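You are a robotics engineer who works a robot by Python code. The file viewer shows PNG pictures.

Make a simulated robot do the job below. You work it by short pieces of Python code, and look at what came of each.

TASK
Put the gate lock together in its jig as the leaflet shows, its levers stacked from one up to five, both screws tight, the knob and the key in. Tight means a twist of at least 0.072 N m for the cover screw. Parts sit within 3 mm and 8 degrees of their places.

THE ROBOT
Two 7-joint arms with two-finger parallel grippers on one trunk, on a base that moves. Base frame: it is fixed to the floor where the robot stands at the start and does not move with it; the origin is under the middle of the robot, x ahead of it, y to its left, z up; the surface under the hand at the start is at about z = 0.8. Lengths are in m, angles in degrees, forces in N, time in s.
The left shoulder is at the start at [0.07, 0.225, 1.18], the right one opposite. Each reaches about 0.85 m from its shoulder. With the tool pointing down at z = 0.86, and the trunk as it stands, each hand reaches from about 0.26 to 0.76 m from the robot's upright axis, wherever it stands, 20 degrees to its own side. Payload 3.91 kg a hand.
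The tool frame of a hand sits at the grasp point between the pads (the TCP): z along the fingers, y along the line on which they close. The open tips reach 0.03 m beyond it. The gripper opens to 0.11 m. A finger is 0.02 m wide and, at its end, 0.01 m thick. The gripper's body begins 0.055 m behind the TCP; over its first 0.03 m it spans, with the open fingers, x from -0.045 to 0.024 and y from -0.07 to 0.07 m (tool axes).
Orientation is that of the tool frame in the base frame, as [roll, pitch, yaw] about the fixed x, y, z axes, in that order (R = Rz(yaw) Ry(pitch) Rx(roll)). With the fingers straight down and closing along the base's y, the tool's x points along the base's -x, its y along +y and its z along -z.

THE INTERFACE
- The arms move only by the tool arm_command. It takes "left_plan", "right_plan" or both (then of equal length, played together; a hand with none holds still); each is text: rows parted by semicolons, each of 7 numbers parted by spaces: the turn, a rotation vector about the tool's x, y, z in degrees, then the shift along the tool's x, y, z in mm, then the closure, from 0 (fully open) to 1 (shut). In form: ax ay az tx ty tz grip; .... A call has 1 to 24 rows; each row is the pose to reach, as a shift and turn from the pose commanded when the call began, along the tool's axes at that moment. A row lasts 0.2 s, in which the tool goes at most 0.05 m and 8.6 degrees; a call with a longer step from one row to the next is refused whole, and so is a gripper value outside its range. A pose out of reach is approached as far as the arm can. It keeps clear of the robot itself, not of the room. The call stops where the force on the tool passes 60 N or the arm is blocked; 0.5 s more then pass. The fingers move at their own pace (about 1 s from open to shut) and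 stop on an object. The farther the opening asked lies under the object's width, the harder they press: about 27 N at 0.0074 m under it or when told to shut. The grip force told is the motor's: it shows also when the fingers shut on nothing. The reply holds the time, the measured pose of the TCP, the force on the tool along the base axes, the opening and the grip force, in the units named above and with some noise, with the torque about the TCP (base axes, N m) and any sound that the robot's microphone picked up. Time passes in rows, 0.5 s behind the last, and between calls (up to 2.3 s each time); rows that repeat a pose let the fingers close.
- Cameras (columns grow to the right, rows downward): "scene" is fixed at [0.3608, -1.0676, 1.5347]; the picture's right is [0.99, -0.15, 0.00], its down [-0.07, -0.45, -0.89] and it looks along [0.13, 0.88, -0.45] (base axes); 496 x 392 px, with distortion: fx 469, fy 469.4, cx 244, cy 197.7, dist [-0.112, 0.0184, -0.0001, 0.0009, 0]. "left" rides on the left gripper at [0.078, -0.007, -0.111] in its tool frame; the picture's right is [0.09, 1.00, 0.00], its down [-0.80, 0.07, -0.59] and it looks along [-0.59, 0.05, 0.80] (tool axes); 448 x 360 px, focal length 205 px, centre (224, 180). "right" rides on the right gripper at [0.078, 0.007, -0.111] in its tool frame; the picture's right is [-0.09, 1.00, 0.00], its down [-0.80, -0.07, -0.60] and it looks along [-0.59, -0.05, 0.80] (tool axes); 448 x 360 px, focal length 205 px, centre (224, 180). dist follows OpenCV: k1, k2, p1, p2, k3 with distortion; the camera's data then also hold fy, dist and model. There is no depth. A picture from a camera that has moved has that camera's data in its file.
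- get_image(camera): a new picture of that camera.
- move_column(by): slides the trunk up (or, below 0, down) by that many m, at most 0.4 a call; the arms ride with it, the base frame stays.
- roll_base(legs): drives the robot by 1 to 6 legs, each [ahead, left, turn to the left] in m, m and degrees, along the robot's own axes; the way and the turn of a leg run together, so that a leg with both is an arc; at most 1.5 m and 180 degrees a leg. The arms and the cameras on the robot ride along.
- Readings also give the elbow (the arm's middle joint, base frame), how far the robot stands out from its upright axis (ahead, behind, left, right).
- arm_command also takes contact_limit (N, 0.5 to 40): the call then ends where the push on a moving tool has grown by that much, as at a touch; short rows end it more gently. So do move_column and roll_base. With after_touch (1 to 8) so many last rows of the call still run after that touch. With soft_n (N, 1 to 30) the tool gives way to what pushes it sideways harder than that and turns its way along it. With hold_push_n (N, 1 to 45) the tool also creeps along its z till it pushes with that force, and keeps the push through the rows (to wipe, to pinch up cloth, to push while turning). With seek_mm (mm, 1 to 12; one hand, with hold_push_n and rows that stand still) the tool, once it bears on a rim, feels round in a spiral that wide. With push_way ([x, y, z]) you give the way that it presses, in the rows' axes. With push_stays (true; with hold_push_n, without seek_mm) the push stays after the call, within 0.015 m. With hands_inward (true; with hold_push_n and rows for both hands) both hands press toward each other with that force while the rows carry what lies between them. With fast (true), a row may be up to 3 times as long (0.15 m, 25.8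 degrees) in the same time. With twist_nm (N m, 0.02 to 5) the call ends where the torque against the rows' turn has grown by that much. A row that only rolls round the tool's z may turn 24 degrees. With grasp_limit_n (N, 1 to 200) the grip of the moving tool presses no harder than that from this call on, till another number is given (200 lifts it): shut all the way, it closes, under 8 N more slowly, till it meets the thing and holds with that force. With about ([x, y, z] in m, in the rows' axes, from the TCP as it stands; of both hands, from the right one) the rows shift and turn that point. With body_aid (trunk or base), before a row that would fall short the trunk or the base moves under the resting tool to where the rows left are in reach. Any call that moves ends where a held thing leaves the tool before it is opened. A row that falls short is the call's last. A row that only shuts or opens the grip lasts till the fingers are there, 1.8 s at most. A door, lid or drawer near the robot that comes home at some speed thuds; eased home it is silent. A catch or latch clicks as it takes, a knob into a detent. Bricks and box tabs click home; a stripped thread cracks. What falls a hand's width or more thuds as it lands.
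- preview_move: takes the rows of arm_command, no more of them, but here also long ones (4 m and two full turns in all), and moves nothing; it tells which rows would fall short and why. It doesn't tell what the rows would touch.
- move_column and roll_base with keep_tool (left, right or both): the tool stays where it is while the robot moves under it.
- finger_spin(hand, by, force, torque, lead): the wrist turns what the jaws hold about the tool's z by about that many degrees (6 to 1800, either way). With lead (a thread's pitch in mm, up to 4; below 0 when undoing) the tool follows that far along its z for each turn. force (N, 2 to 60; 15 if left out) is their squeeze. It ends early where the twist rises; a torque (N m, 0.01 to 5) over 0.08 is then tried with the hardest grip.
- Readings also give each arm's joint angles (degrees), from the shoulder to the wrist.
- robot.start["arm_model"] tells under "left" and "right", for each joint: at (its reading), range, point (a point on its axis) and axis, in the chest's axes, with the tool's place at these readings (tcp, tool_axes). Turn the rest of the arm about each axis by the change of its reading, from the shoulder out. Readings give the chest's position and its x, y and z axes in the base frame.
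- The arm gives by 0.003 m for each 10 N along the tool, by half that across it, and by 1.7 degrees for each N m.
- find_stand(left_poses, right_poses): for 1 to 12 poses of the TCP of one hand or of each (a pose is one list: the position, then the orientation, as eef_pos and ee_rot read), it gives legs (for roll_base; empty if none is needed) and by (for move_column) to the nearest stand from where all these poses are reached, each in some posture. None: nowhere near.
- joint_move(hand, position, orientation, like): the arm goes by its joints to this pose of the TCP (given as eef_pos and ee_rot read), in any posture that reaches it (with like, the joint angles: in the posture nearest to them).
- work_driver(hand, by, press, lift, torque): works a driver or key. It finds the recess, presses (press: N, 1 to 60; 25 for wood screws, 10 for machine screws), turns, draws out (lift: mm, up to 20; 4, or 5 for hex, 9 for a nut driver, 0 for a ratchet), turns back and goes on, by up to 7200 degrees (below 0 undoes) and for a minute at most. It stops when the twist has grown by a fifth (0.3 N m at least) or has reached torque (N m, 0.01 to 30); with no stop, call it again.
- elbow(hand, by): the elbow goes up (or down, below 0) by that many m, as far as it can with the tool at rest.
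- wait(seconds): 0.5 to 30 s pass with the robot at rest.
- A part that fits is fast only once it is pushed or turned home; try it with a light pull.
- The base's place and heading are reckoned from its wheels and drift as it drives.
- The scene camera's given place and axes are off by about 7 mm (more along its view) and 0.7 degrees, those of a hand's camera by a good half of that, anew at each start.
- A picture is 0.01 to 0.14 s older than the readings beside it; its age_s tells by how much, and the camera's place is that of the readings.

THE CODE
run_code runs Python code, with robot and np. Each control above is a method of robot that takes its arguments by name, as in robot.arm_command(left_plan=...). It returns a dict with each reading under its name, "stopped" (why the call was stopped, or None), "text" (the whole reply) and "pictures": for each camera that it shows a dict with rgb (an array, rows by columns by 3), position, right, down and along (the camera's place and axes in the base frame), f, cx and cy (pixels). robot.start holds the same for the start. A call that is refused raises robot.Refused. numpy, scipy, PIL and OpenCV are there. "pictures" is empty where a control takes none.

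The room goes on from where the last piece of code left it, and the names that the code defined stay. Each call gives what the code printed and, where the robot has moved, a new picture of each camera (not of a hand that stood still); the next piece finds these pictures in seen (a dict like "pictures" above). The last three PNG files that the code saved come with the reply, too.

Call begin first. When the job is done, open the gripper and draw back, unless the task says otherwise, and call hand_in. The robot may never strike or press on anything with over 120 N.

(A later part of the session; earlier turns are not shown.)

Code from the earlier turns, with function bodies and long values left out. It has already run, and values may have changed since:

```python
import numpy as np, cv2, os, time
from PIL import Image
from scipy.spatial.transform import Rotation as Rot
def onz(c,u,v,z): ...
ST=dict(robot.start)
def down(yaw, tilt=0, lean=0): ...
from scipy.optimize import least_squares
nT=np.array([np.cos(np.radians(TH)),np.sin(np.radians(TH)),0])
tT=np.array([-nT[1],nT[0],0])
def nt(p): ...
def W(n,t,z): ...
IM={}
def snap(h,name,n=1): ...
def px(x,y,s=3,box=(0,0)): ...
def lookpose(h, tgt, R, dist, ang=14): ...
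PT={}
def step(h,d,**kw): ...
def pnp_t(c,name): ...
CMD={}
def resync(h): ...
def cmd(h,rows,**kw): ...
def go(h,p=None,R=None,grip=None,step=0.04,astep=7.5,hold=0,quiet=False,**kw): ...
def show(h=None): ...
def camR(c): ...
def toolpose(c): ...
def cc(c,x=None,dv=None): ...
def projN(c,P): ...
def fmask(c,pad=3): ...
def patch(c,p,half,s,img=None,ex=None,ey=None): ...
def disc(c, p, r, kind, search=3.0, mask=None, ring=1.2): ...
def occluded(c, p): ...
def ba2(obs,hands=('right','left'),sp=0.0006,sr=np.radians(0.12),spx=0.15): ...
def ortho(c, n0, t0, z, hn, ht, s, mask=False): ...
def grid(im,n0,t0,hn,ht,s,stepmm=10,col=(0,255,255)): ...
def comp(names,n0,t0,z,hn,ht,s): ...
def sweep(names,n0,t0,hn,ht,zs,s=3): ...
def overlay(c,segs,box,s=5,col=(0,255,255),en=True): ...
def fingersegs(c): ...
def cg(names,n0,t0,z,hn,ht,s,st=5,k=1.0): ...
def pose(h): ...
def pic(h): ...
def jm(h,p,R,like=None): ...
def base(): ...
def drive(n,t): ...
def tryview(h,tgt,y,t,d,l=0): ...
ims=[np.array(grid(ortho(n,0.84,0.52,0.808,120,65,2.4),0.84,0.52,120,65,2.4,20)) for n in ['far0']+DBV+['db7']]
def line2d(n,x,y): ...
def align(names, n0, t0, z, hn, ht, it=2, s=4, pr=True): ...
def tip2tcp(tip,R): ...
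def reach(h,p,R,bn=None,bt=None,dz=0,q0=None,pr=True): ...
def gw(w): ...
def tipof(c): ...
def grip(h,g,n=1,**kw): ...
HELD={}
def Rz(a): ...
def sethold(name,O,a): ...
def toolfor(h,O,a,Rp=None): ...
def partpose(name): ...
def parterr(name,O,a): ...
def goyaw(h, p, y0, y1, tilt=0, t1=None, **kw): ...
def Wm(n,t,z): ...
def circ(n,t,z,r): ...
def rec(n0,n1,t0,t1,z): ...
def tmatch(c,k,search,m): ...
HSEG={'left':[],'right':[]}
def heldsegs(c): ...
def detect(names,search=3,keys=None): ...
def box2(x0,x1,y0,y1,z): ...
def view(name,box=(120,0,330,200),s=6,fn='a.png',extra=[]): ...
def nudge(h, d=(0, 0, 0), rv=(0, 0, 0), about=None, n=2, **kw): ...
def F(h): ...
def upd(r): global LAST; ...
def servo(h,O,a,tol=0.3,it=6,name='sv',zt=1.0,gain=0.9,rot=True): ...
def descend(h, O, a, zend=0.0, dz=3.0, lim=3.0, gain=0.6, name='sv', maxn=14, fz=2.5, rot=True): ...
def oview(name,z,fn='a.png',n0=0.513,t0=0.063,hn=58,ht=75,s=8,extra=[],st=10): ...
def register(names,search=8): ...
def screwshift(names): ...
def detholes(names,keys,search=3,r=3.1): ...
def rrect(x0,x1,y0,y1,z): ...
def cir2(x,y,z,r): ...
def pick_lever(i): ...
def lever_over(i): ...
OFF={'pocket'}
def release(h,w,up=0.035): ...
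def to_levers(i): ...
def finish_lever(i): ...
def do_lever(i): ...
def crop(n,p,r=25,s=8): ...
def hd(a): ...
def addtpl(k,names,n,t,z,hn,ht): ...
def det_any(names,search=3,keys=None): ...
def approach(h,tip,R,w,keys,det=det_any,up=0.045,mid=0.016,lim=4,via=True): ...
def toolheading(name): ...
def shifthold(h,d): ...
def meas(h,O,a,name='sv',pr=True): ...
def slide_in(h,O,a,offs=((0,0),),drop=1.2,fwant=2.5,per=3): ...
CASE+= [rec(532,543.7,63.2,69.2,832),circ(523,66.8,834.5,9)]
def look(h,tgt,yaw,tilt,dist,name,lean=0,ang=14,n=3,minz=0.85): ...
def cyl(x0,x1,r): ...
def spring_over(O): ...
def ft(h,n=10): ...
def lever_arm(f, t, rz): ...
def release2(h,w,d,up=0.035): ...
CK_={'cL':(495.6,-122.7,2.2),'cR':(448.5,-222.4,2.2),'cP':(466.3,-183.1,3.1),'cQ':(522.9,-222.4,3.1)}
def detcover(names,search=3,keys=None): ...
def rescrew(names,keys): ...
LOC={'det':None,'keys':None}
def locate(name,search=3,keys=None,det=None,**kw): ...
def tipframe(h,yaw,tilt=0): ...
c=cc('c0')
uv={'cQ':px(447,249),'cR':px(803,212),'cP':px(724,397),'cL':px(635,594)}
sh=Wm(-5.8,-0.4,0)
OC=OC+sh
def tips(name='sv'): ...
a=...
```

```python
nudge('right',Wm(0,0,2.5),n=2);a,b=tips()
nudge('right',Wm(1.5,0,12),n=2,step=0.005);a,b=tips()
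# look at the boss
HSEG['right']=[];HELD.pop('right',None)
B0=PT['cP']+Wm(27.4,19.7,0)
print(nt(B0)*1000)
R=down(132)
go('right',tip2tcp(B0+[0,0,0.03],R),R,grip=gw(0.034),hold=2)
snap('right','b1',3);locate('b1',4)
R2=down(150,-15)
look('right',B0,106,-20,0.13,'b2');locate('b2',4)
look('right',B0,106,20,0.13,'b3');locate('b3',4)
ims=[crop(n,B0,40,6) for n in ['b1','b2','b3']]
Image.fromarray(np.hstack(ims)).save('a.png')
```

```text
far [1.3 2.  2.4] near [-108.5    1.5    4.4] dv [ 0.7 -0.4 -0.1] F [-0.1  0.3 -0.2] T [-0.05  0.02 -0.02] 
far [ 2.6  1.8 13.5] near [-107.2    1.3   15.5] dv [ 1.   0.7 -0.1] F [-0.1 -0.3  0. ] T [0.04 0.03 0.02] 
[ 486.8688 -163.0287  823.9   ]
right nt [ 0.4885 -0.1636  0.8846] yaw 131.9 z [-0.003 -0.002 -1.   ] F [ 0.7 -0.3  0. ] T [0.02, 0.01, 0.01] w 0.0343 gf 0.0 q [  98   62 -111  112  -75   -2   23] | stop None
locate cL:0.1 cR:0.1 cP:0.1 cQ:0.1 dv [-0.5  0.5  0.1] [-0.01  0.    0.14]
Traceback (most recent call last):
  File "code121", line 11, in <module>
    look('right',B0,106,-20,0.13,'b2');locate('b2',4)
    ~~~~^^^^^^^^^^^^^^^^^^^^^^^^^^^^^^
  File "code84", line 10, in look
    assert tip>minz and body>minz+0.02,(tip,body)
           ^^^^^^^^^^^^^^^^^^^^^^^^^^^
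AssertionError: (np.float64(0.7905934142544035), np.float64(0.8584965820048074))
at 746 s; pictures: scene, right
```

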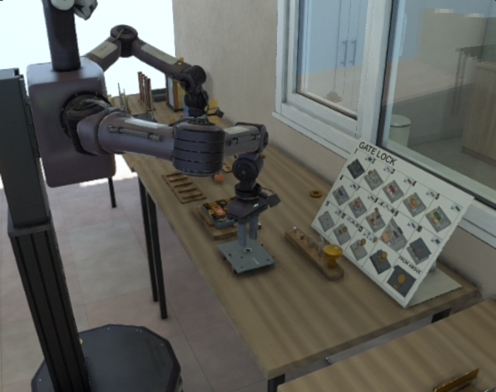

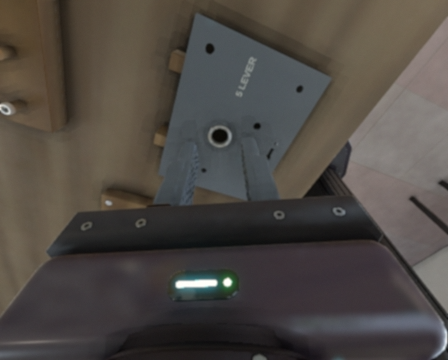

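```python
an=np.linspace(0,2*np.pi,40)
def circ(p,r): return [p+r/1000*(np.cos(a_)*nT+np.sin(a_)*tT) for a_ in an]
segs=[circ(B0,10.5),(circ(B0+[0,0,0.0026],10.5),(255,0,255)),(circ(B0+[0,0,0.0026],7.25),(255,255,0))]
c=cc('b1');u,v=projN(c,B0).round().astype(int)
im1=overlay(c,segs,(u-25,v-25,u+25,v+25),12);im2=overlay(c,[],(u-25,v-25,u+25,v+25),12)
Image.fromarray(np.hstack([im1,im2])).save('a.png')
dv=approach('right',B0+[0,0,0.005],down(132),0.034,list(CK_),det=detcover,via=False)
show('right')
```

```text
locate cR:0.1 cP:0.1 cQ:0.1 dv [-0.5  0.8  0.2] [-0.01  0.    0.07]
 tip err [  1.   -0.8 -16.3] [ 0.4  0.3 -0.6]
locate cL:0.2 cR:0.2 cP:0.3 cQ:0.1 dv [-0.4  0.1  1.5] [-0.06  0.02  0.03]
 tip err [-0.1 -1.6  0.1] [-0.  -0.1  0.7]
 tip err [0.  0.6 0.2] [-1.3 -0.4  0.7]
right nt [ 0.4872 -0.1641  0.8573] yaw 131.7 z [-0.003 -0.002 -1.   ] F [-1.3 -0.4  0.7] T [-0.02, -0.02, 0.0] w 0.0343 gf 0.0 q [  95   60 -114  110  -71   -4   22] | stop None
at 748 s; pictures: scene, right, a.png
```

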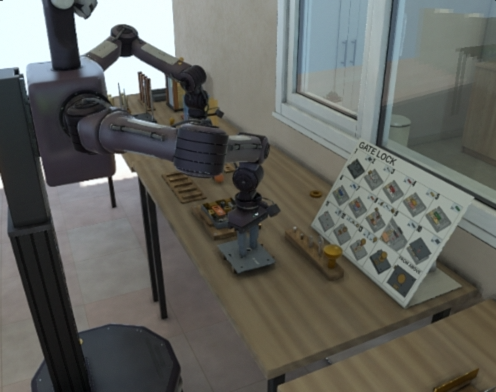

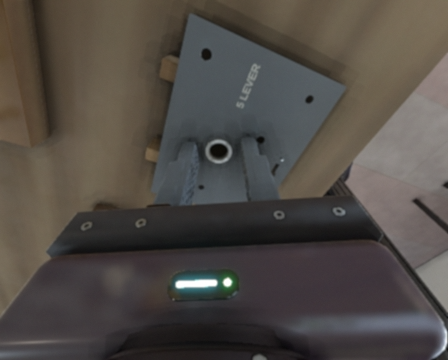

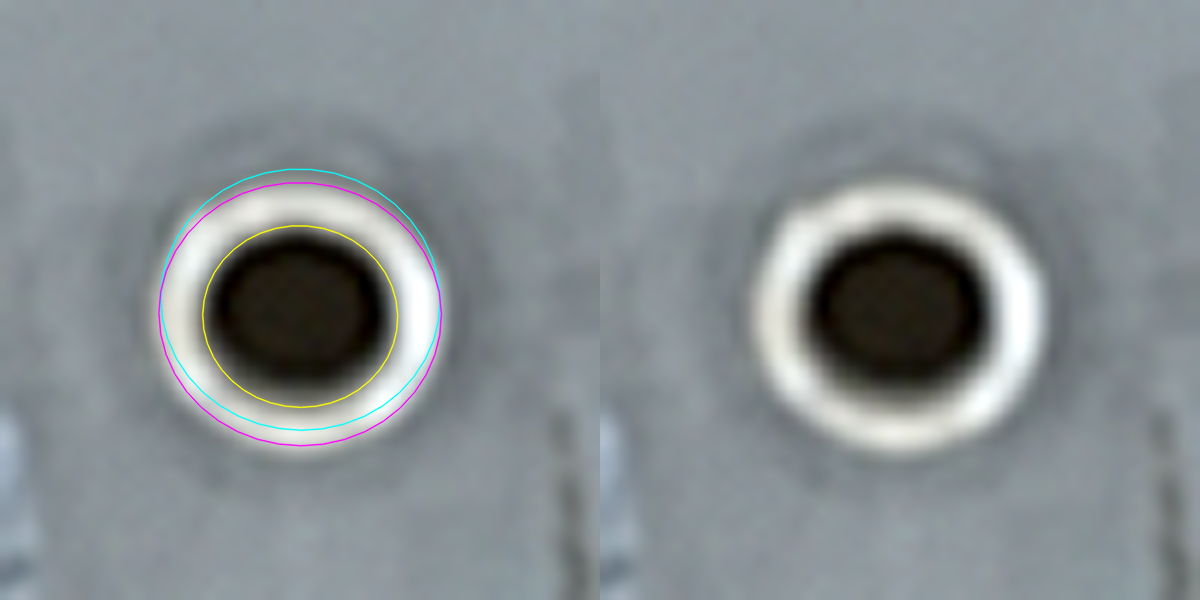

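```python
h='right'
grip(h,gw(0.027),2)
def tipz(name='sv',O=None):
    snap(h,name,2);c=locate(name,4,pr=False);e=nt(tipof(c)-O)*1000
    print('tip',e.round(1),'F',F(h),'T',nt(np.array(ST[h+'_torque'])).round(2),'w',ST[h+'_grip_width'],ST['stopped'] or '');return e
e=tipz(O=B0)
for i in range(7):
    nudge(h,Wm(-0.5*e[0],-0.5*e[1],-0.9),n=4);e=tipz(O=B0)
    if F(h)[2]>1.8: break
```

```text
right nt [ 0.4873 -0.1638  0.8574] yaw 132.3 z [-0.006 -0.003 -1.   ] F [-0.1 -0.1 -0.4] T [-0.01, -0.02, -0.01] w 0.027 gf 0.2 q [  95   60 -114  110  -71   -4   22] | stop None
tip [-0.1 -0.6  5. ] F [ 0.1 -0.3 -0. ] T [-0.02 -0.02 -0.01] w 0.027 
tip [-0.2 -0.6  5. ] F [-0.1 -0.  -0.4] T [ 0.03 -0.01  0.  ] w 0.027 
tip [ 0.7 -0.7  4. ] F [-0.   0.1 -0.2] T [ 0.    0.   -0.01] w 0.027 
tip [-0.3  0.   3. ] F [ 0.  -0.3  0. ] T [0. 0. 0.] w 0.027 
tip [-0.4  0.4  2. ] F [ 0.1  0.2 -0.1] T [-0.04 -0.02  0.01] w 0.027 
tip [-0.   0.1  2. ] F [-0.9  1.4  2.1] T [ 0.05 -0.05  0.02] w 0.027
at 754 s; pictures: scene, right
```

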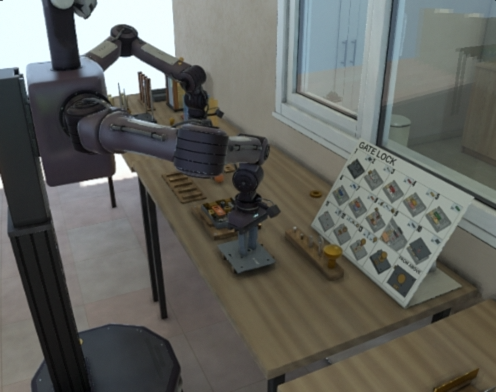

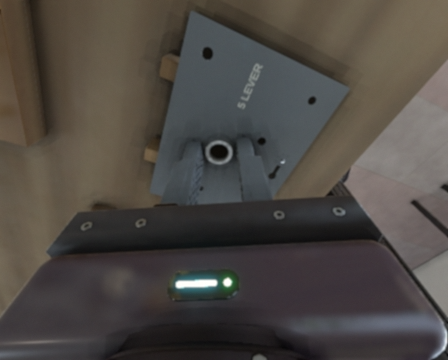

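```python
grip(h,1.0,3,grasp_limit_n=200)
e=tipz(O=B0)
for i in range(3):
    nudge(h,Wm(0,0,1.5),n=4);e=tipz(O=B0);print(nt(pose(h)[0])*1000,np.degrees(IM['sv']['dv'][3:]).round(2))
Image.fromarray(IM['sv']['rgb'][0:220,110:380]).resize((270*4,220*4),Image.BICUBIC).save('a.png')
```

```text
right nt [ 0.4884 -0.1635  0.8554] yaw 131.7 z [-0.005 -0.001 -1.   ] F [0.5 0.2 3.2] T [0.01, -0.01, -0.04] w 0.0197 gf 27.3 q [  94   60 -114  109  -71   -4   22] | stop None
tip [0.3 0.3 2.1] F [0.3 0.4 3. ] T [ 0.01 -0.01 -0.04] w 0.0197 
tip [-0.5  0.6  1.7] F [-0.3  0.  -2.4] T [ 0.04 -0.04 -0.03] w 0.0191 
[ 487.8846 -163.8078  855.5   ] [-0.01  0.03 -1.01]
tip [-0.4  0.5  1.9] F [-0.2 -0.2 -3. ] T [0.02 0.   0.  ] w 0.0191 
[ 487.5542 -164.2331  855.8   ] [-0.01  0.03 -1.01]
tip [-0.2  0.4  2.3] F [ 0.4  0.2 -2.6] T [ 0.05 -0.01 -0.02] w 0.0191 
[ 487.1974 -164.0265  856.9   ] [ 0.    0.02 -1.02]
at 758 s; pictures: scene, right, a.png
```

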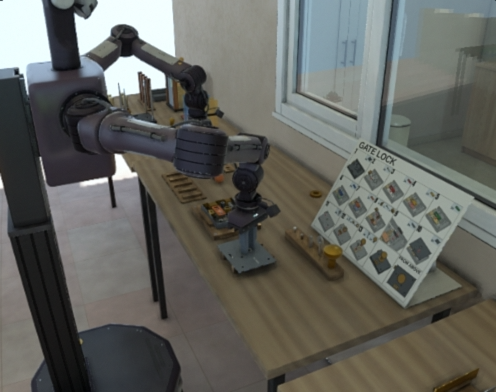

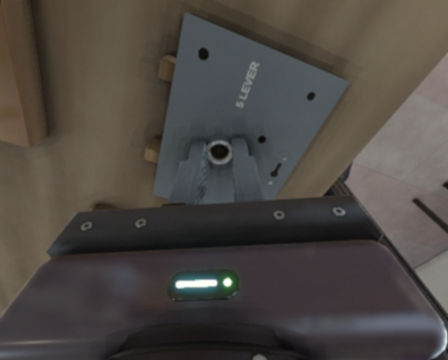

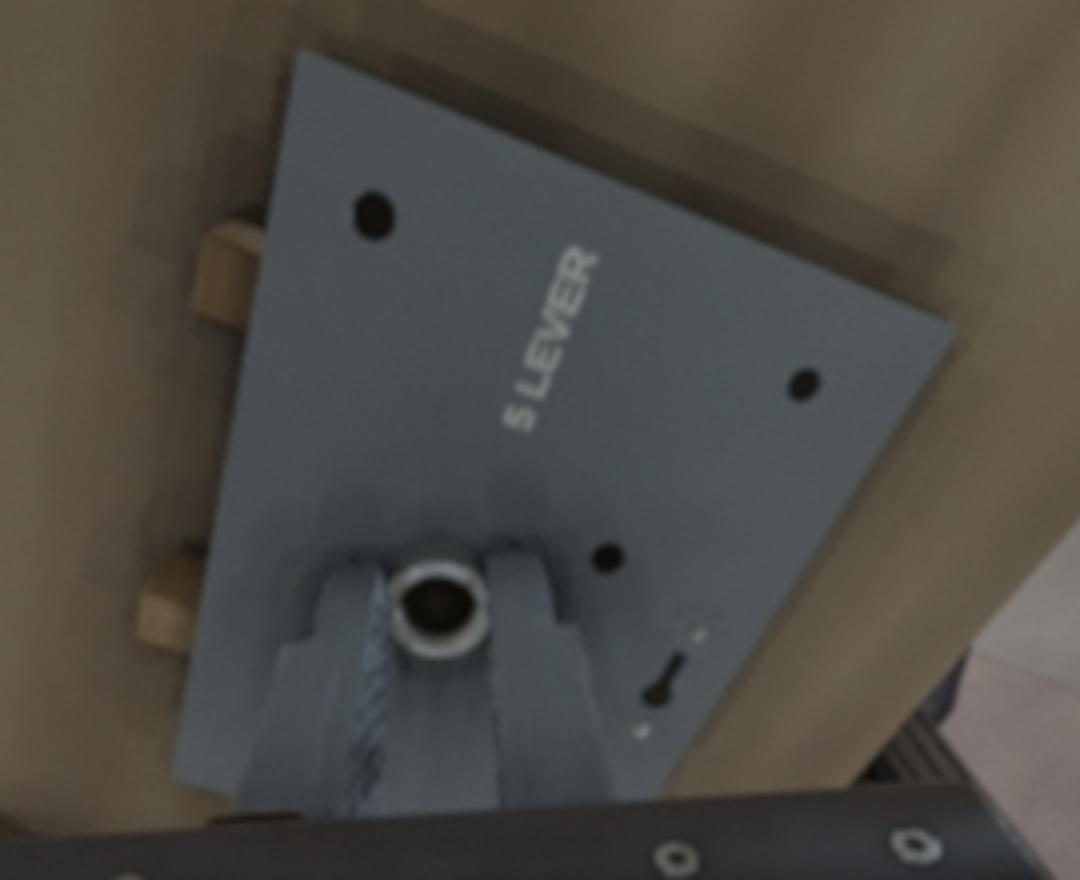

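```python
CF={k:nt(PT[k]-PT['cP'])*1000 for k in CK_}
print(CF)
def coverfit(name,pr=True,tilt=1.0):
    c=cc(name);Rt=Rot.from_matrix(c['M']);p0,R0=HELD['right'];x=np.zeros(6)
    def P(x,k):
        R=Rt*R0*Rot.from_rotvec(x[3:]);return c['P']+Rt.apply(p0+x[:3])+R.apply(CF[k]/1000)
    m=fmask(c,1)
    for s_ in(4,2):
        obs=[]
        for k in CK_:
            b=disc(c,P(x,k),CK_[k][2],-1,s_,m,ring=1.8)
            if b is not None and b[1]>8: obs.append((k,b[0]))
        def f(x):
            r=np.concatenate([projN(c,P(x,k))-uv for k,uv in obs])/0.12
            bo=(Rt*R0*Rot.from_rotvec(x[3:])).apply([0.0274,0.0197,0])+Rt.apply(x[:3])-(Rt*R0).apply([0.0274,0.0197,0])
            return np.r_[r,bo/[0.001,0.001,0.0003],x[3:]/np.radians([tilt,tilt,5])]
        s=least_squares(f,x,x_scale=0.001);x=s.x
    HELD['right']=(p0+x[:3],R0*Rot.from_rotvec(x[3:]))
    p,R=partpose(name);bt=HELD['right'][0]+HELD['right'][1].apply([0.0274,0.0197,0])
    if pr: print('cover',[k for k,_ in obs],'res',np.abs(s.fun[:2*len(obs)]*0.12).max().round(2),'change',(x[:3]*1000).round(2),np.degrees(x[3:]).round(2),'boss in tool',(bt*1000).round(1),'rot',(R*Rz(0).inv()).as_rotvec(degrees=True).round(2))
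print(Rz(0).as_rotvec(degrees=True))
sethold('sv',PT['cP'],0)
snap(h,'sv',3);coverfit('sv')
nudge(h,Wm(0,0,5),n=4,step=0.003)
for i in range(3):
    upd(robot.wait(seconds=2));snap(h,'sv',3);coverfit('sv');print(F(h),ST['right_grip_width'])
```

```text
{'cL': array([29.4121, 61.0682,  0.    ]), 'cR': array([-17.8415, -39.5024,   0.    ]), 'cP': array([0., 0., 0.]), 'cQ': array([ 57.1377, -39.3611,   0.    ])}
[ 0.  0. 16.]
held at [ 6.9 33.1 32.5]
cover ['cR', 'cP', 'cQ'] res 0.08 change [ 0.12  0.37 -0.24] [0.2  0.43 0.96] boss in tool [ 0.   0.5 32.2] rot [0.07 0.44 1.98]
cover ['cR', 'cP', 'cQ'] res 0.12 change [-0.01  0.02  0.06] [ 0.08 -0.07  0.01] boss in tool [ 0.   0.5 32.2] rot [0.28 0.37 2.02]
[ 0.1  0.1 -2.9] 0.0191
cover ['cR', 'cP', 'cQ'] res 0.11 change [ 0.   -0.01  0.04] [-0.11 -0.12 -0.  ] boss in tool [ 0.   0.5 32.2] rot [0.21 0.23 2.02]
[ 0.1 -0.1 -2.9] 0.0191
cover ['cR', 'cP', 'cQ'] res 0.12 change [ 0.03 -0.   -0.  ] [-0.07 -0.03  0.01] boss in tool [ 0.1  0.5 32.2] rot [0.16 0.18 2.03]
[ 0.   0.2 -2.9] 0.0191
at 765 s; pictures: scene, right
```

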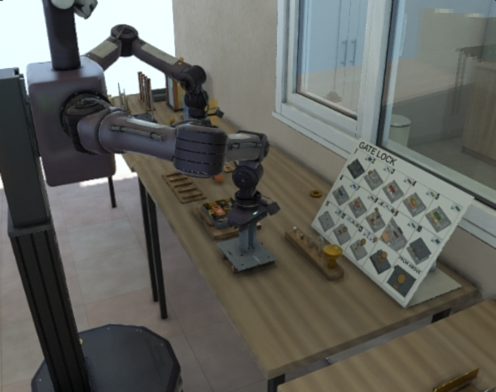

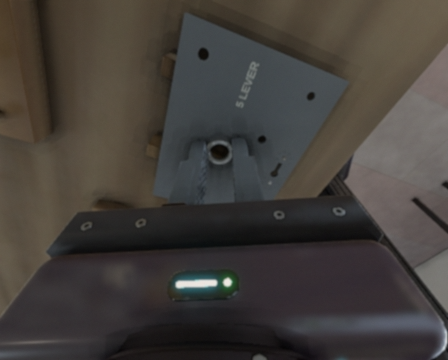

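```python
OP=Wm(495.6,47.5,838.7)
n0,n1,t0,t1=428.5-465.3-0.3,537-465.3-0.3,-237.4+182.3,-99.4+182.3
HSEG[h]=[np.array([[n0,t0,0],[n1,t0,0],[n1,t1,0],[n0,t1,0],[n0,t0,0]],float)]
p,R=toolfor(h,OP+[0,0,0.019],0)
p0=CMD[h][0]
go(h,[p0[0],p0[1],p[2]],None,step=0.006,quiet=True)
go(h,p,R,step=0.012,hold=2)
LOC.update(det=None,keys=None)
snap(h,'sv',3);coverfit('sv')
print(OFF,[k for k in PT if k not in OFF])
view('sv',(60,0,400,230),4);
```

```text
right nt [0.5228 0.0701 0.8905] yaw 129.7 z [-0.005 -0.001 -1.   ] F [ 0.5  0.4 -2. ] T [0.0, -0.01, -0.02] w 0.0191 gf 26.4 q [  99   18 -112   96  -70    7   54] | stop None
cover ['cR', 'cP', 'cQ'] res 0.12 change [ 0.01  0.01 -0.12] [-0.05  0.13  0.11] boss in tool [-0.   0.5 32.2] rot [-0.09  0.33 -0.03]
{'lrod', 'trayL', 'lflange', 'rose', 'ribB', 'ring', 'blk', 'ribA', 'trayR', 'fol', 'g1', 'g0', 'pocket'} ['sFL', 'sFR', 'sNR', 'sNL', 'bL', 'bR', 'stop1', 'stop2', 'h3', 'h1', 'h5', 'h4', 'h2', 'cL', 'cR', 'cP', 'cQ']
at 771 s; pictures: scene, right, a.png
```

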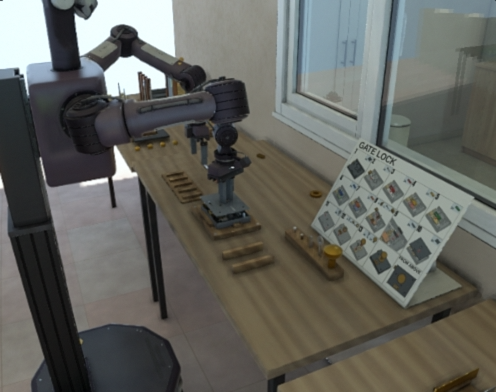

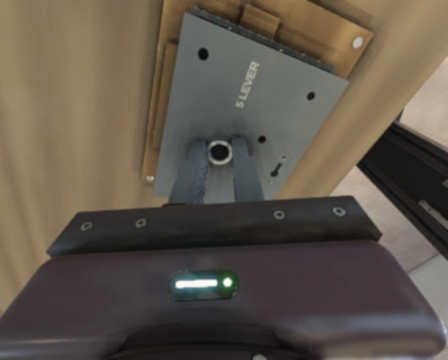

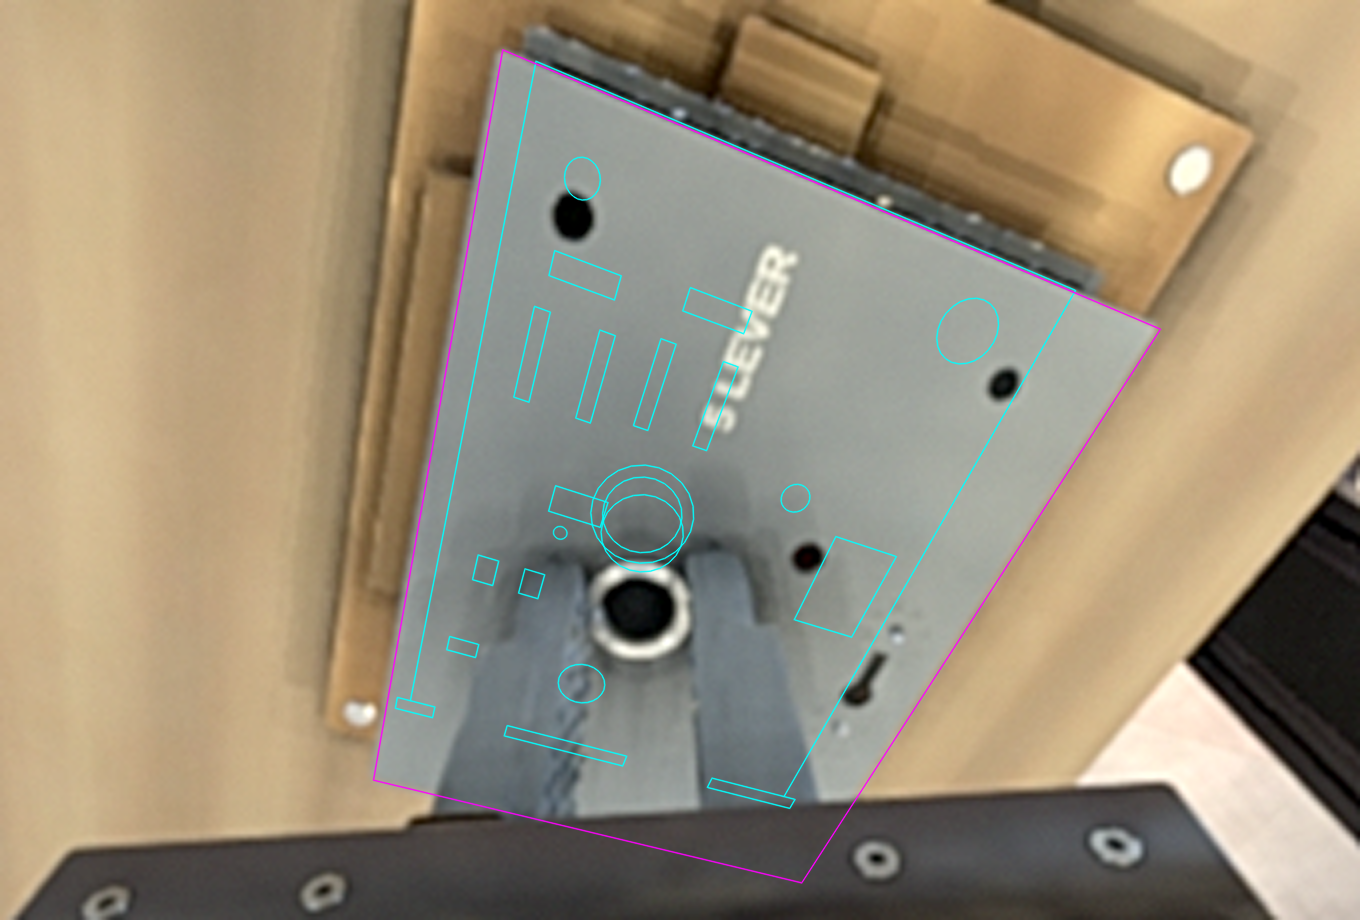

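```python
JS=['sFL','sFR','sNR','sNL']
LOC.update(det=None,keys=JS)
en=servo(h,OP+[0,0,0.008],0,tol=0.25,it=5)
coverfit('sv')
Rl=down(286,20);tg=Wm(513,100,836)
pl=lookpose('left',tg,Rl,0.24,14);print(nt(pl))
reach('left',pl,Rl)
```

```text
locate sFL:0.2 sNR:0.1 dv [1.3 1.1 0.6] [ 0.   -0.   -0.05]
 err [ -0.43  -4.71 -12.82] rot [ 0.09 -0.33  0.08] F [-0.1  0.3 -3.2]
 err [0.73 1.07 0.29] rot [ 0.08  0.14 -0.02] F [-0.7  0.2 -2. ]
 err [-0.66  0.58 -0.36] rot [0.17 0.19 0.09] F [ 0.8 -0.9 -3.5]
 err [0.   0.4  1.32] rot [ 0.15  0.18 -0.04] F [ 0.1  0.1 -2.7]
 err [-1.22 -0.02 -0.08] rot [ 0.09 -0.33  0.04] F [-0.1 -0.1 -3.1]
cover ['cR', 'cP', 'cQ'] res 0.13 change [ 0.01 -0.07 -0.34] [0.42 0.64 0.09] boss in tool [-0.   0.4 32. ] rot [0.14 1.06 0.05]
[0.52   0.1229 0.9573]
   left err 0 margin 23 [ 100.   30. -103.  105.  -61.   11.   78.]
at 773 s; pictures: scene, right
```

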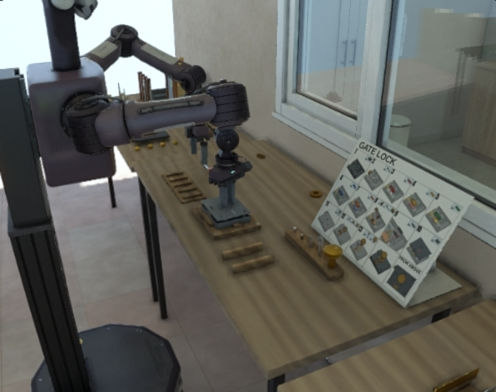

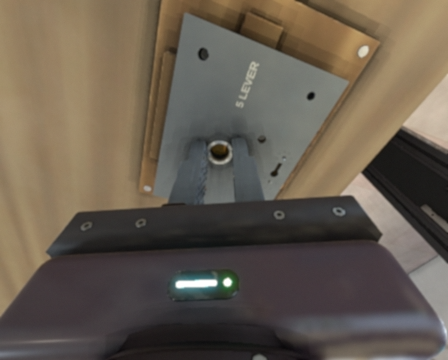

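```python
Rl=down(286,42);tg=Wm(513,110,836)
pl=lookpose('left',tg,Rl,0.27,14);print(nt(pl));b=reach('left',pl,Rl)
if b[1]<2 and b[2]>8:
    goyaw('left',W(0.52,0.33,0.93),196,286,0)
    go('left',pl,Rl,grip=0.0,hold=2)
    snap('left','l1',3);locate('l1',5,JS)
    c=cc('l1');snap(h,'sv',2);locate('sv',4)
    segs=CASE+[(x,(255,0,255)) for x in heldsegs(cc('sv'))]
    Image.fromarray(np.vstack([overlay(c,segs,(140,70,310,170),8),overlay(c,[],(140,70,310,170),8)])).save('a.png')
```

```text
[0.52   0.2016 0.9567]
   left err 0 margin 31 [ 79.  57. -86. 111. -53.  17.  56.]
left nt [0.5192 0.2011 0.9561] yaw 286.4 z [-0.001 -0.668 -0.744] F [-0.2  0.4 -0.1] T [0.0, 0.0, -0.01] w 0.1101 gf 0.1 q [  95   57 -106  112  -42   21   62] | stop None
locate sFL:0.0 sFR:1.0 sNR:0.3 sNL:0.3 dv [-0.1 -0.7 -0.5] [-0.   -0.03 -0.15]
locate sFL:0.2 sNR:0.1 dv [0.6 0.5 0.9] [ 0.01 -0.   -0.  ]
at 779 s; pictures: scene, left, a.png
```

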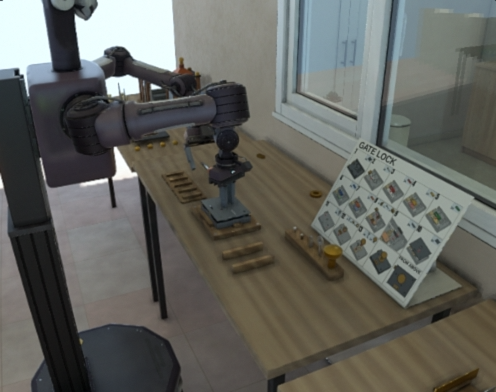

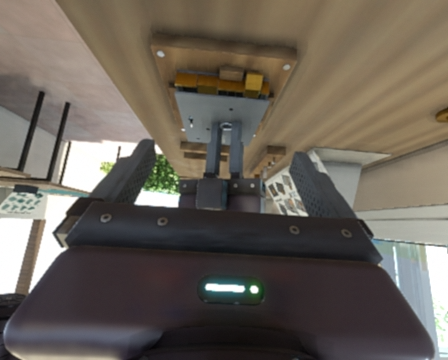

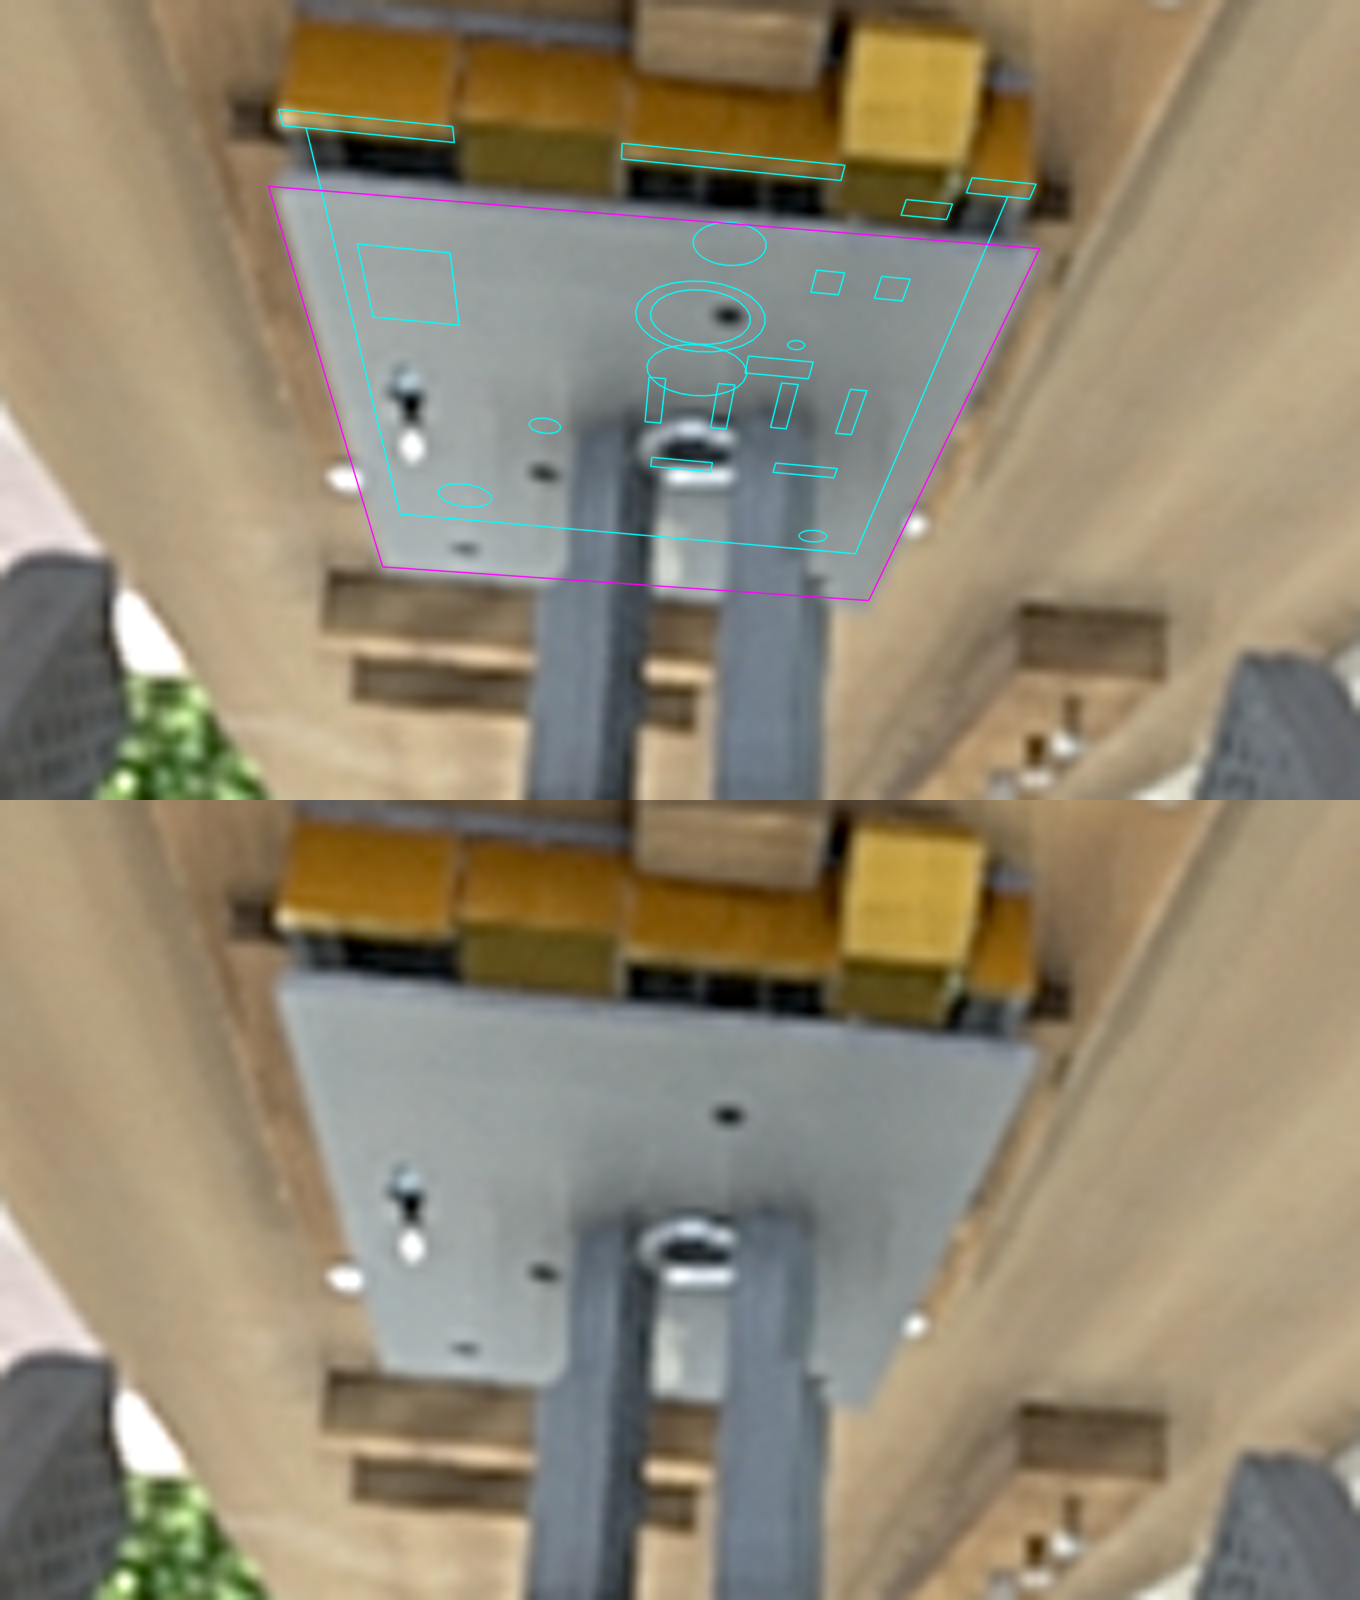

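```python
for i in range(3):
    en=meas(h,OP,0)
    if np.abs(en[:2]).max()<0.3: break
    nudge(h,Wm(en[0]*0.7,en[1]*0.7,0),n=4)
en=descend(h,OP,0,zend=0,dz=1.2,lim=3,gain=0.5,fz=-0.8,rot=False,maxn=12)
snap('left','l1',3);locate('l1',5,JS)
c=cc('l1')
segs=CASE+[(x,(255,0,255)) for x in heldsegs(cc('sv'))]
Image.fromarray(overlay(c,[],(140,70,310,170),8)).save('a.png')
view('sv',(160,0,380,200),5,'b.png');
```

```text
left 8.2 err [-1.01 -0.06] rot [-0.1 -1.1 -0.1] F [-0.3  0.2 -3. ] T [ 0.03 -0.03 -0.02] 
 left 7.2 err [-0.03 -0.24] rot [-0.2 -1.1  0. ] F [ 0.1 -0.1 -3.2] T [-0.01 -0.02  0.  ] 
 left 7.2 err [-0.03 -0.24] rot [-0.17 -1.06  0.01] F [ 0.1 -0.1 -3.2] T [-0.01 -0.02  0.  ] 
 left 7.5 err [0.54 0.27] rot [-0.15 -1.03 -0.04] F [-0.1  0.1 -3. ] T [ 0.03 -0.03  0.  ] 
 left 5.7 err [0.23 0.93] rot [-0.13 -1.05 -0.05] F [ 0.2 -0.2 -2.7] T [-0.01 -0.02  0.02] 
 left 5.2 err [0.28 0.21] rot [-0.13 -1.01 -0.06] F [ 0.5  0.1 -2.6] T [ 0.03 -0.01  0.  ] 
 left 3.8 err [0.85 0.4 ] rot [-0.14 -0.99 -0.04] F [-0.1 -0.4 -2.8] T [ 0.02 -0.01 -0.01] 
 left 3.0 err [ 0.62 -0.34] rot [-0.16 -1.03 -0.07] F [-0.2 -0.3 -3. ] T [-0.02  0.01 -0.03] 
 left 1.5 err [-0.55 -0.21] rot [-0.09 -1.06 -0.02] F [-0.6  0.3 -0.4] T [ 0.01 -0.    0.  ] stopped in row 3 (right hand): the force on the tool changed by as much as was asked; the commanded pose now lies on the row's line, as far along as the tool got
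locate sFL:0.4 sFR:0.5 sNR:0.1 sNL:0.4 dv [ 0.1 -0.8 -0.1] [-0.02 -0.04  0.06]
at 785 s; pictures: scene, right, a.png, b.png
```

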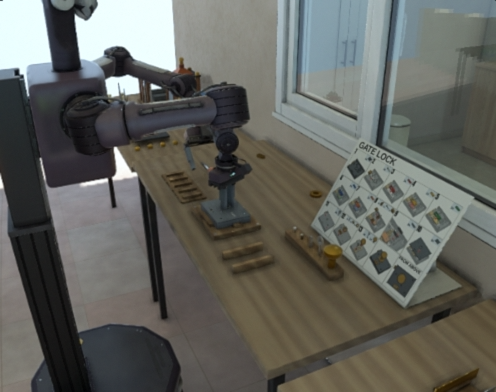

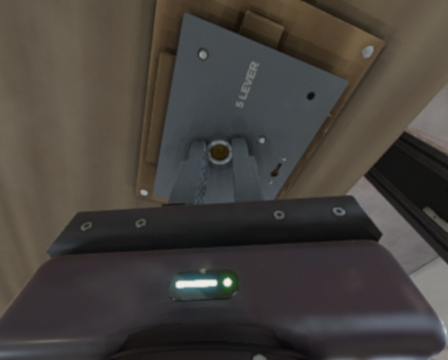

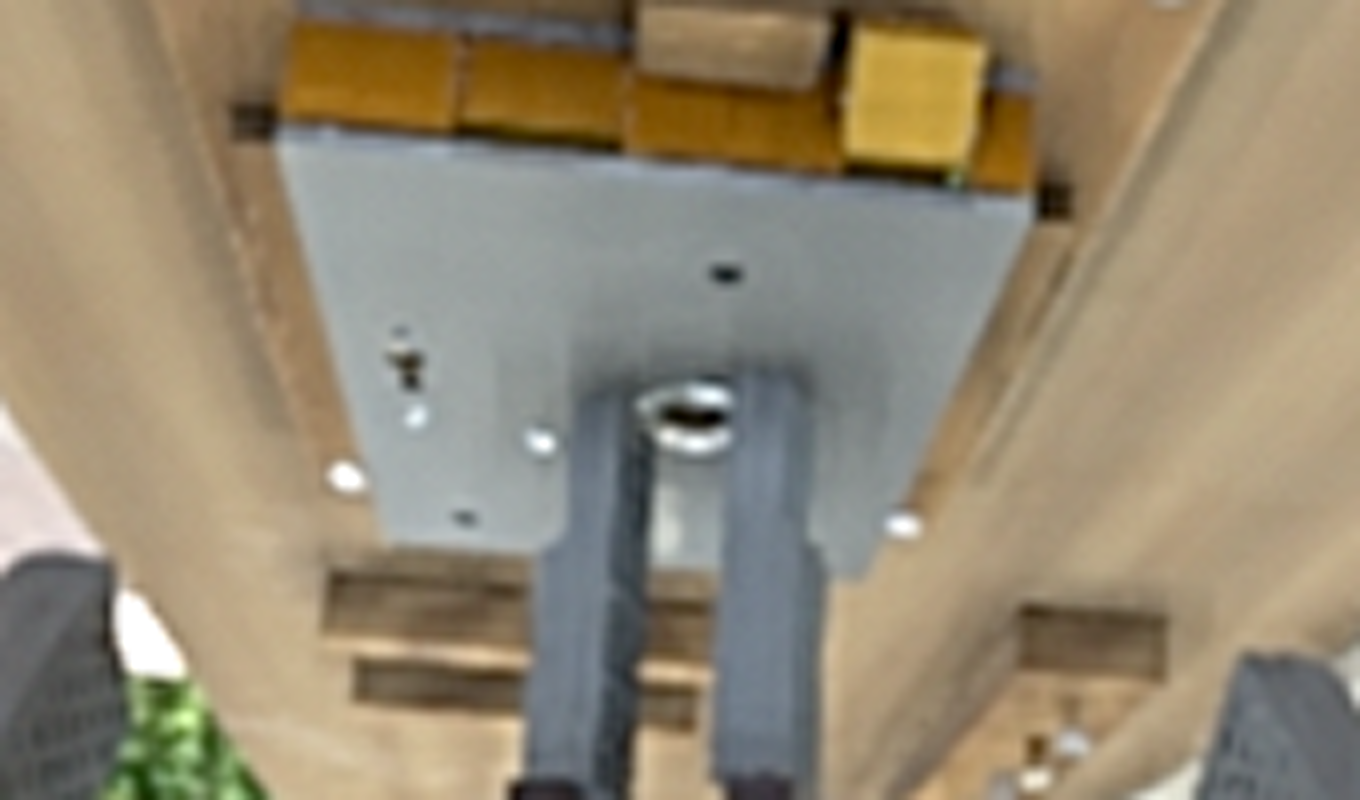

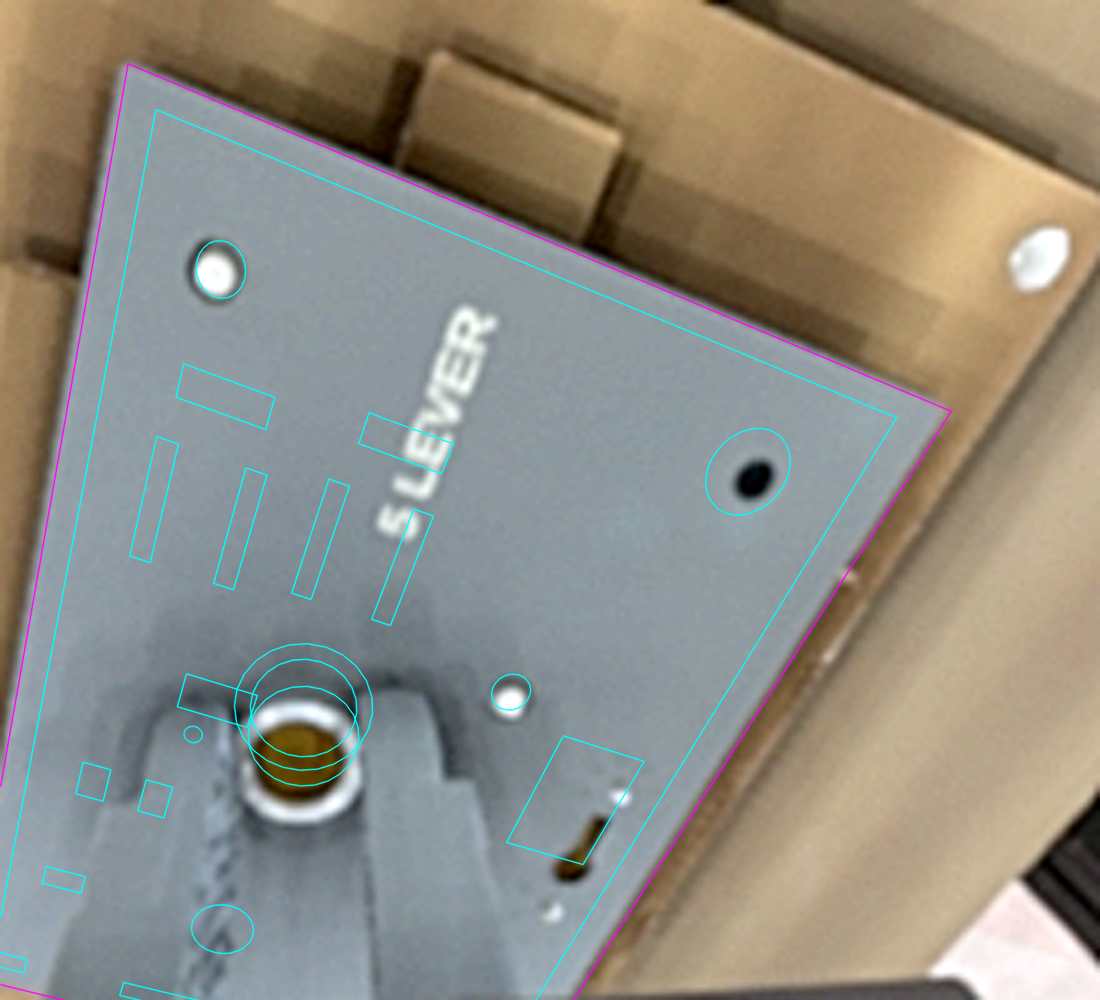

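```python
for i in range(3):
    nudge(h,Wm(0,0,-0.8),n=4);en=meas(h,OP,0)
    if F(h)[2]>4: break
nudge(h,Wm(0,0,0.8),n=3);en=meas(h,OP,0)
release(h,0.032,0.04)
HELD.pop(h,None)
snap('left','l1',3);locate('l1',5,JS)
COV=[[Wm(495.6+a_,47.5+b_,838.7) for a_,b_ in[(n0,t0),(n1,t0),(n1,t1),(n0,t1),(n0,t0)]]]
Image.fromarray(overlay('l1',COV,(140,70,310,170),8)).save('a.png')
```

```text
left 1.4 err [-0.39 -0.3 ] rot [-0.1 -1.  -0. ] F [ 0.1  0.1 -0.8] T [ 0.04 -0.02 -0.01] 
 left 0.4 err [ 0.49 -0.42] rot [-0.2 -0.9  0. ] F [0.9 0.2 2.2] T [ 0.06 -0.03 -0.02] 
 left 0.4 err [ 0.28 -0.06] rot [-0.2 -1.1 -0. ] F [-0.3  0.3  3.4] T [ 0.08 -0.04  0.  ] 
 left 0.4 err [0.77 0.07] rot [-0.2 -1.1  0. ] F [0.8 0.8 0.8] T [ 0.09  0.01 -0.05] 
right nt [0.5248 0.0643 0.8696] yaw 129.7 z [-0.008  0.    -1.   ] F [ 0.3 -0.6  0. ] T [0.0, 0.01, 0.02] w 0.0322 gf 0.2 q [  97   19 -113   95  -69    5   52] | stop None
locate sFL:0.2 sFR:0.3 sNR:0.2 sNL:0.3 dv [-0.1 -0.6 -0.4] [-0.01 -0.02 -0.05]
at 792 s; pictures: scene, right, a.png
```

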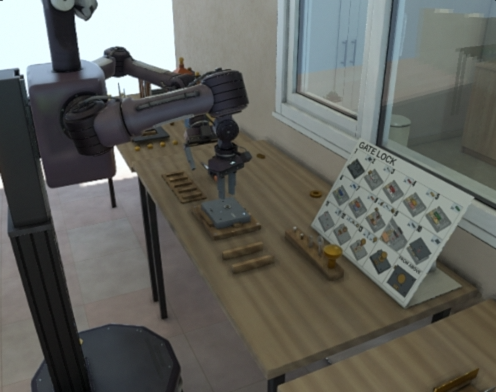

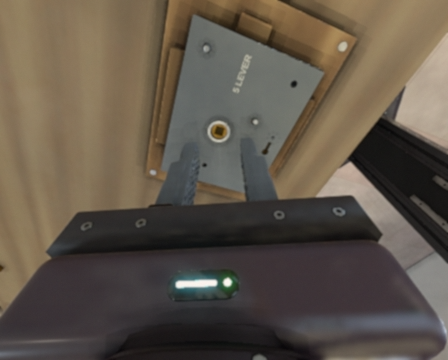

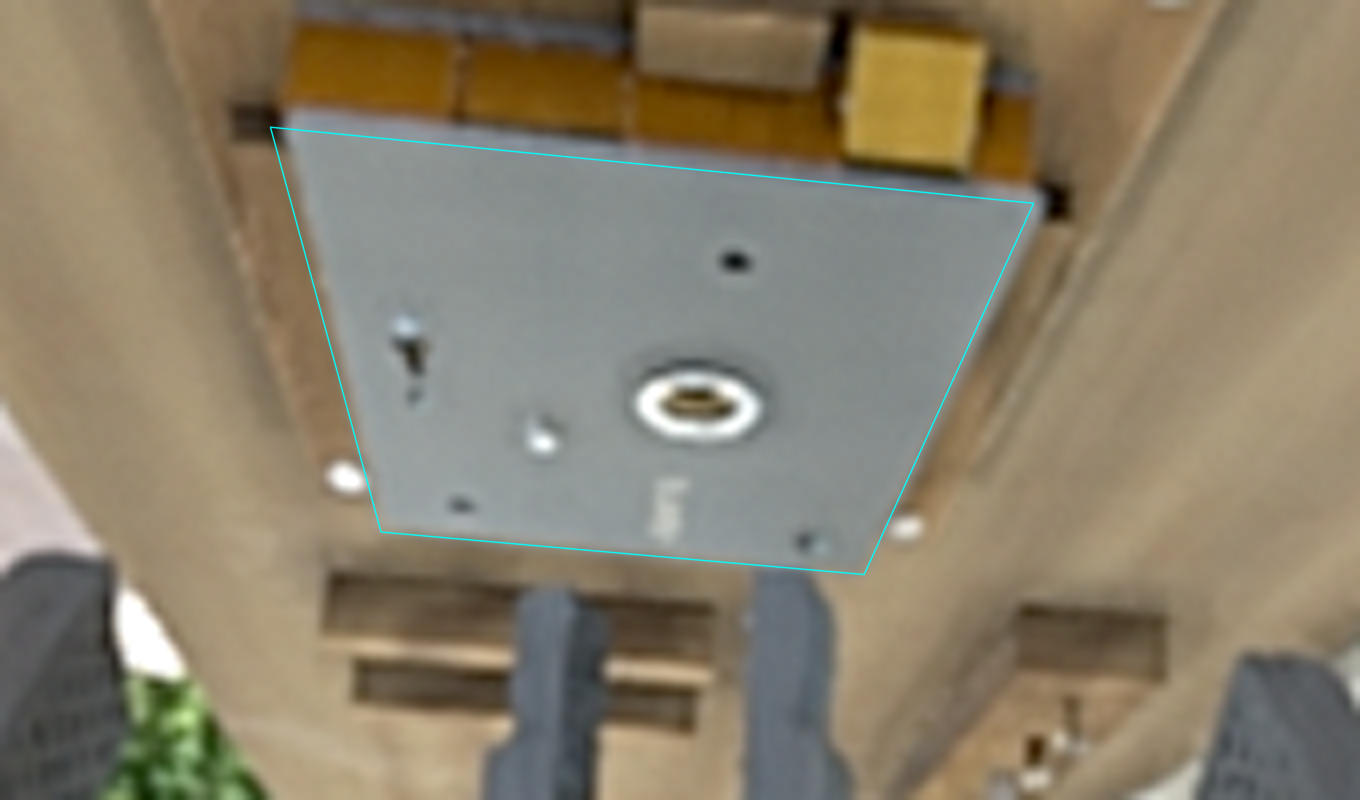

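```python
go('left',W(0.52,0.33,0.93),down(286),hold=1,quiet=True)
goyaw('left',W(0.54,0.36,0.92),286,196,0)
HSEG['right']=[]
go(h,CMD[h][0]+[0,0,0.02],None,grip=0.1,quiet=True)
goyaw(h,W(0.51,0.06,0.92),130,196,0)
NB=[]
for nm,tg,yaw,tilt,d in [('v1',Wm(525.1,108.2,838.7),196,-18,0.19),('v2',Wm(477.7,8.1,838.7),196,-18,0.19),('v3',Wm(513,60,838.7),196,0,0.20),('v4',Wm(513,60,838.7),160,5,0.19),('v5',Wm(513,60,838.7),232,5,0.19)]:
    look(h,tg,yaw,tilt,d,nm,minz=0.848);locate(nm,5,JS);NB.append(nm);print(nm,(nt(cc(nm)['position'])*1000).round(0))
im=cg(NB,0.513,0.061,0.8387,62,76,7,10)
Image.fromarray(im).save('a.png')
```

```text
locate sFL:0.1 sFR:0.2 sNR:0.5 sNL:0.3 dv [ 0.4  0.  -1. ] [ 0.01 -0.02 -0.11]
v1 [ 510.  103. 1030.]
locate sNR:0.0 sNL:0.1 dv [1.9 2.  0.2] [ 0.01 -0.   -0.03]
v2 [ 463.    8. 1030.]
locate sFL:0.0 dv [1.  1.8 0.1] [ 0.01 -0.    0.01]
v3 [ 563.   56. 1034.]
locate sFL:0.2 sNR:0.1 sNL:0.2 dv [0.8 1.3 0.7] [ 0.01 -0.   -0.03]
v4 [ 560.   21. 1020.]
locate sFR:0.0 sNR:0.2 sNL:0.2 dv [-0.1  0.9  0.9] [0.   0.01 0.02]
v5 [ 565.   95. 1020.]
at 808 s; pictures: scene, right, left, a.png
```

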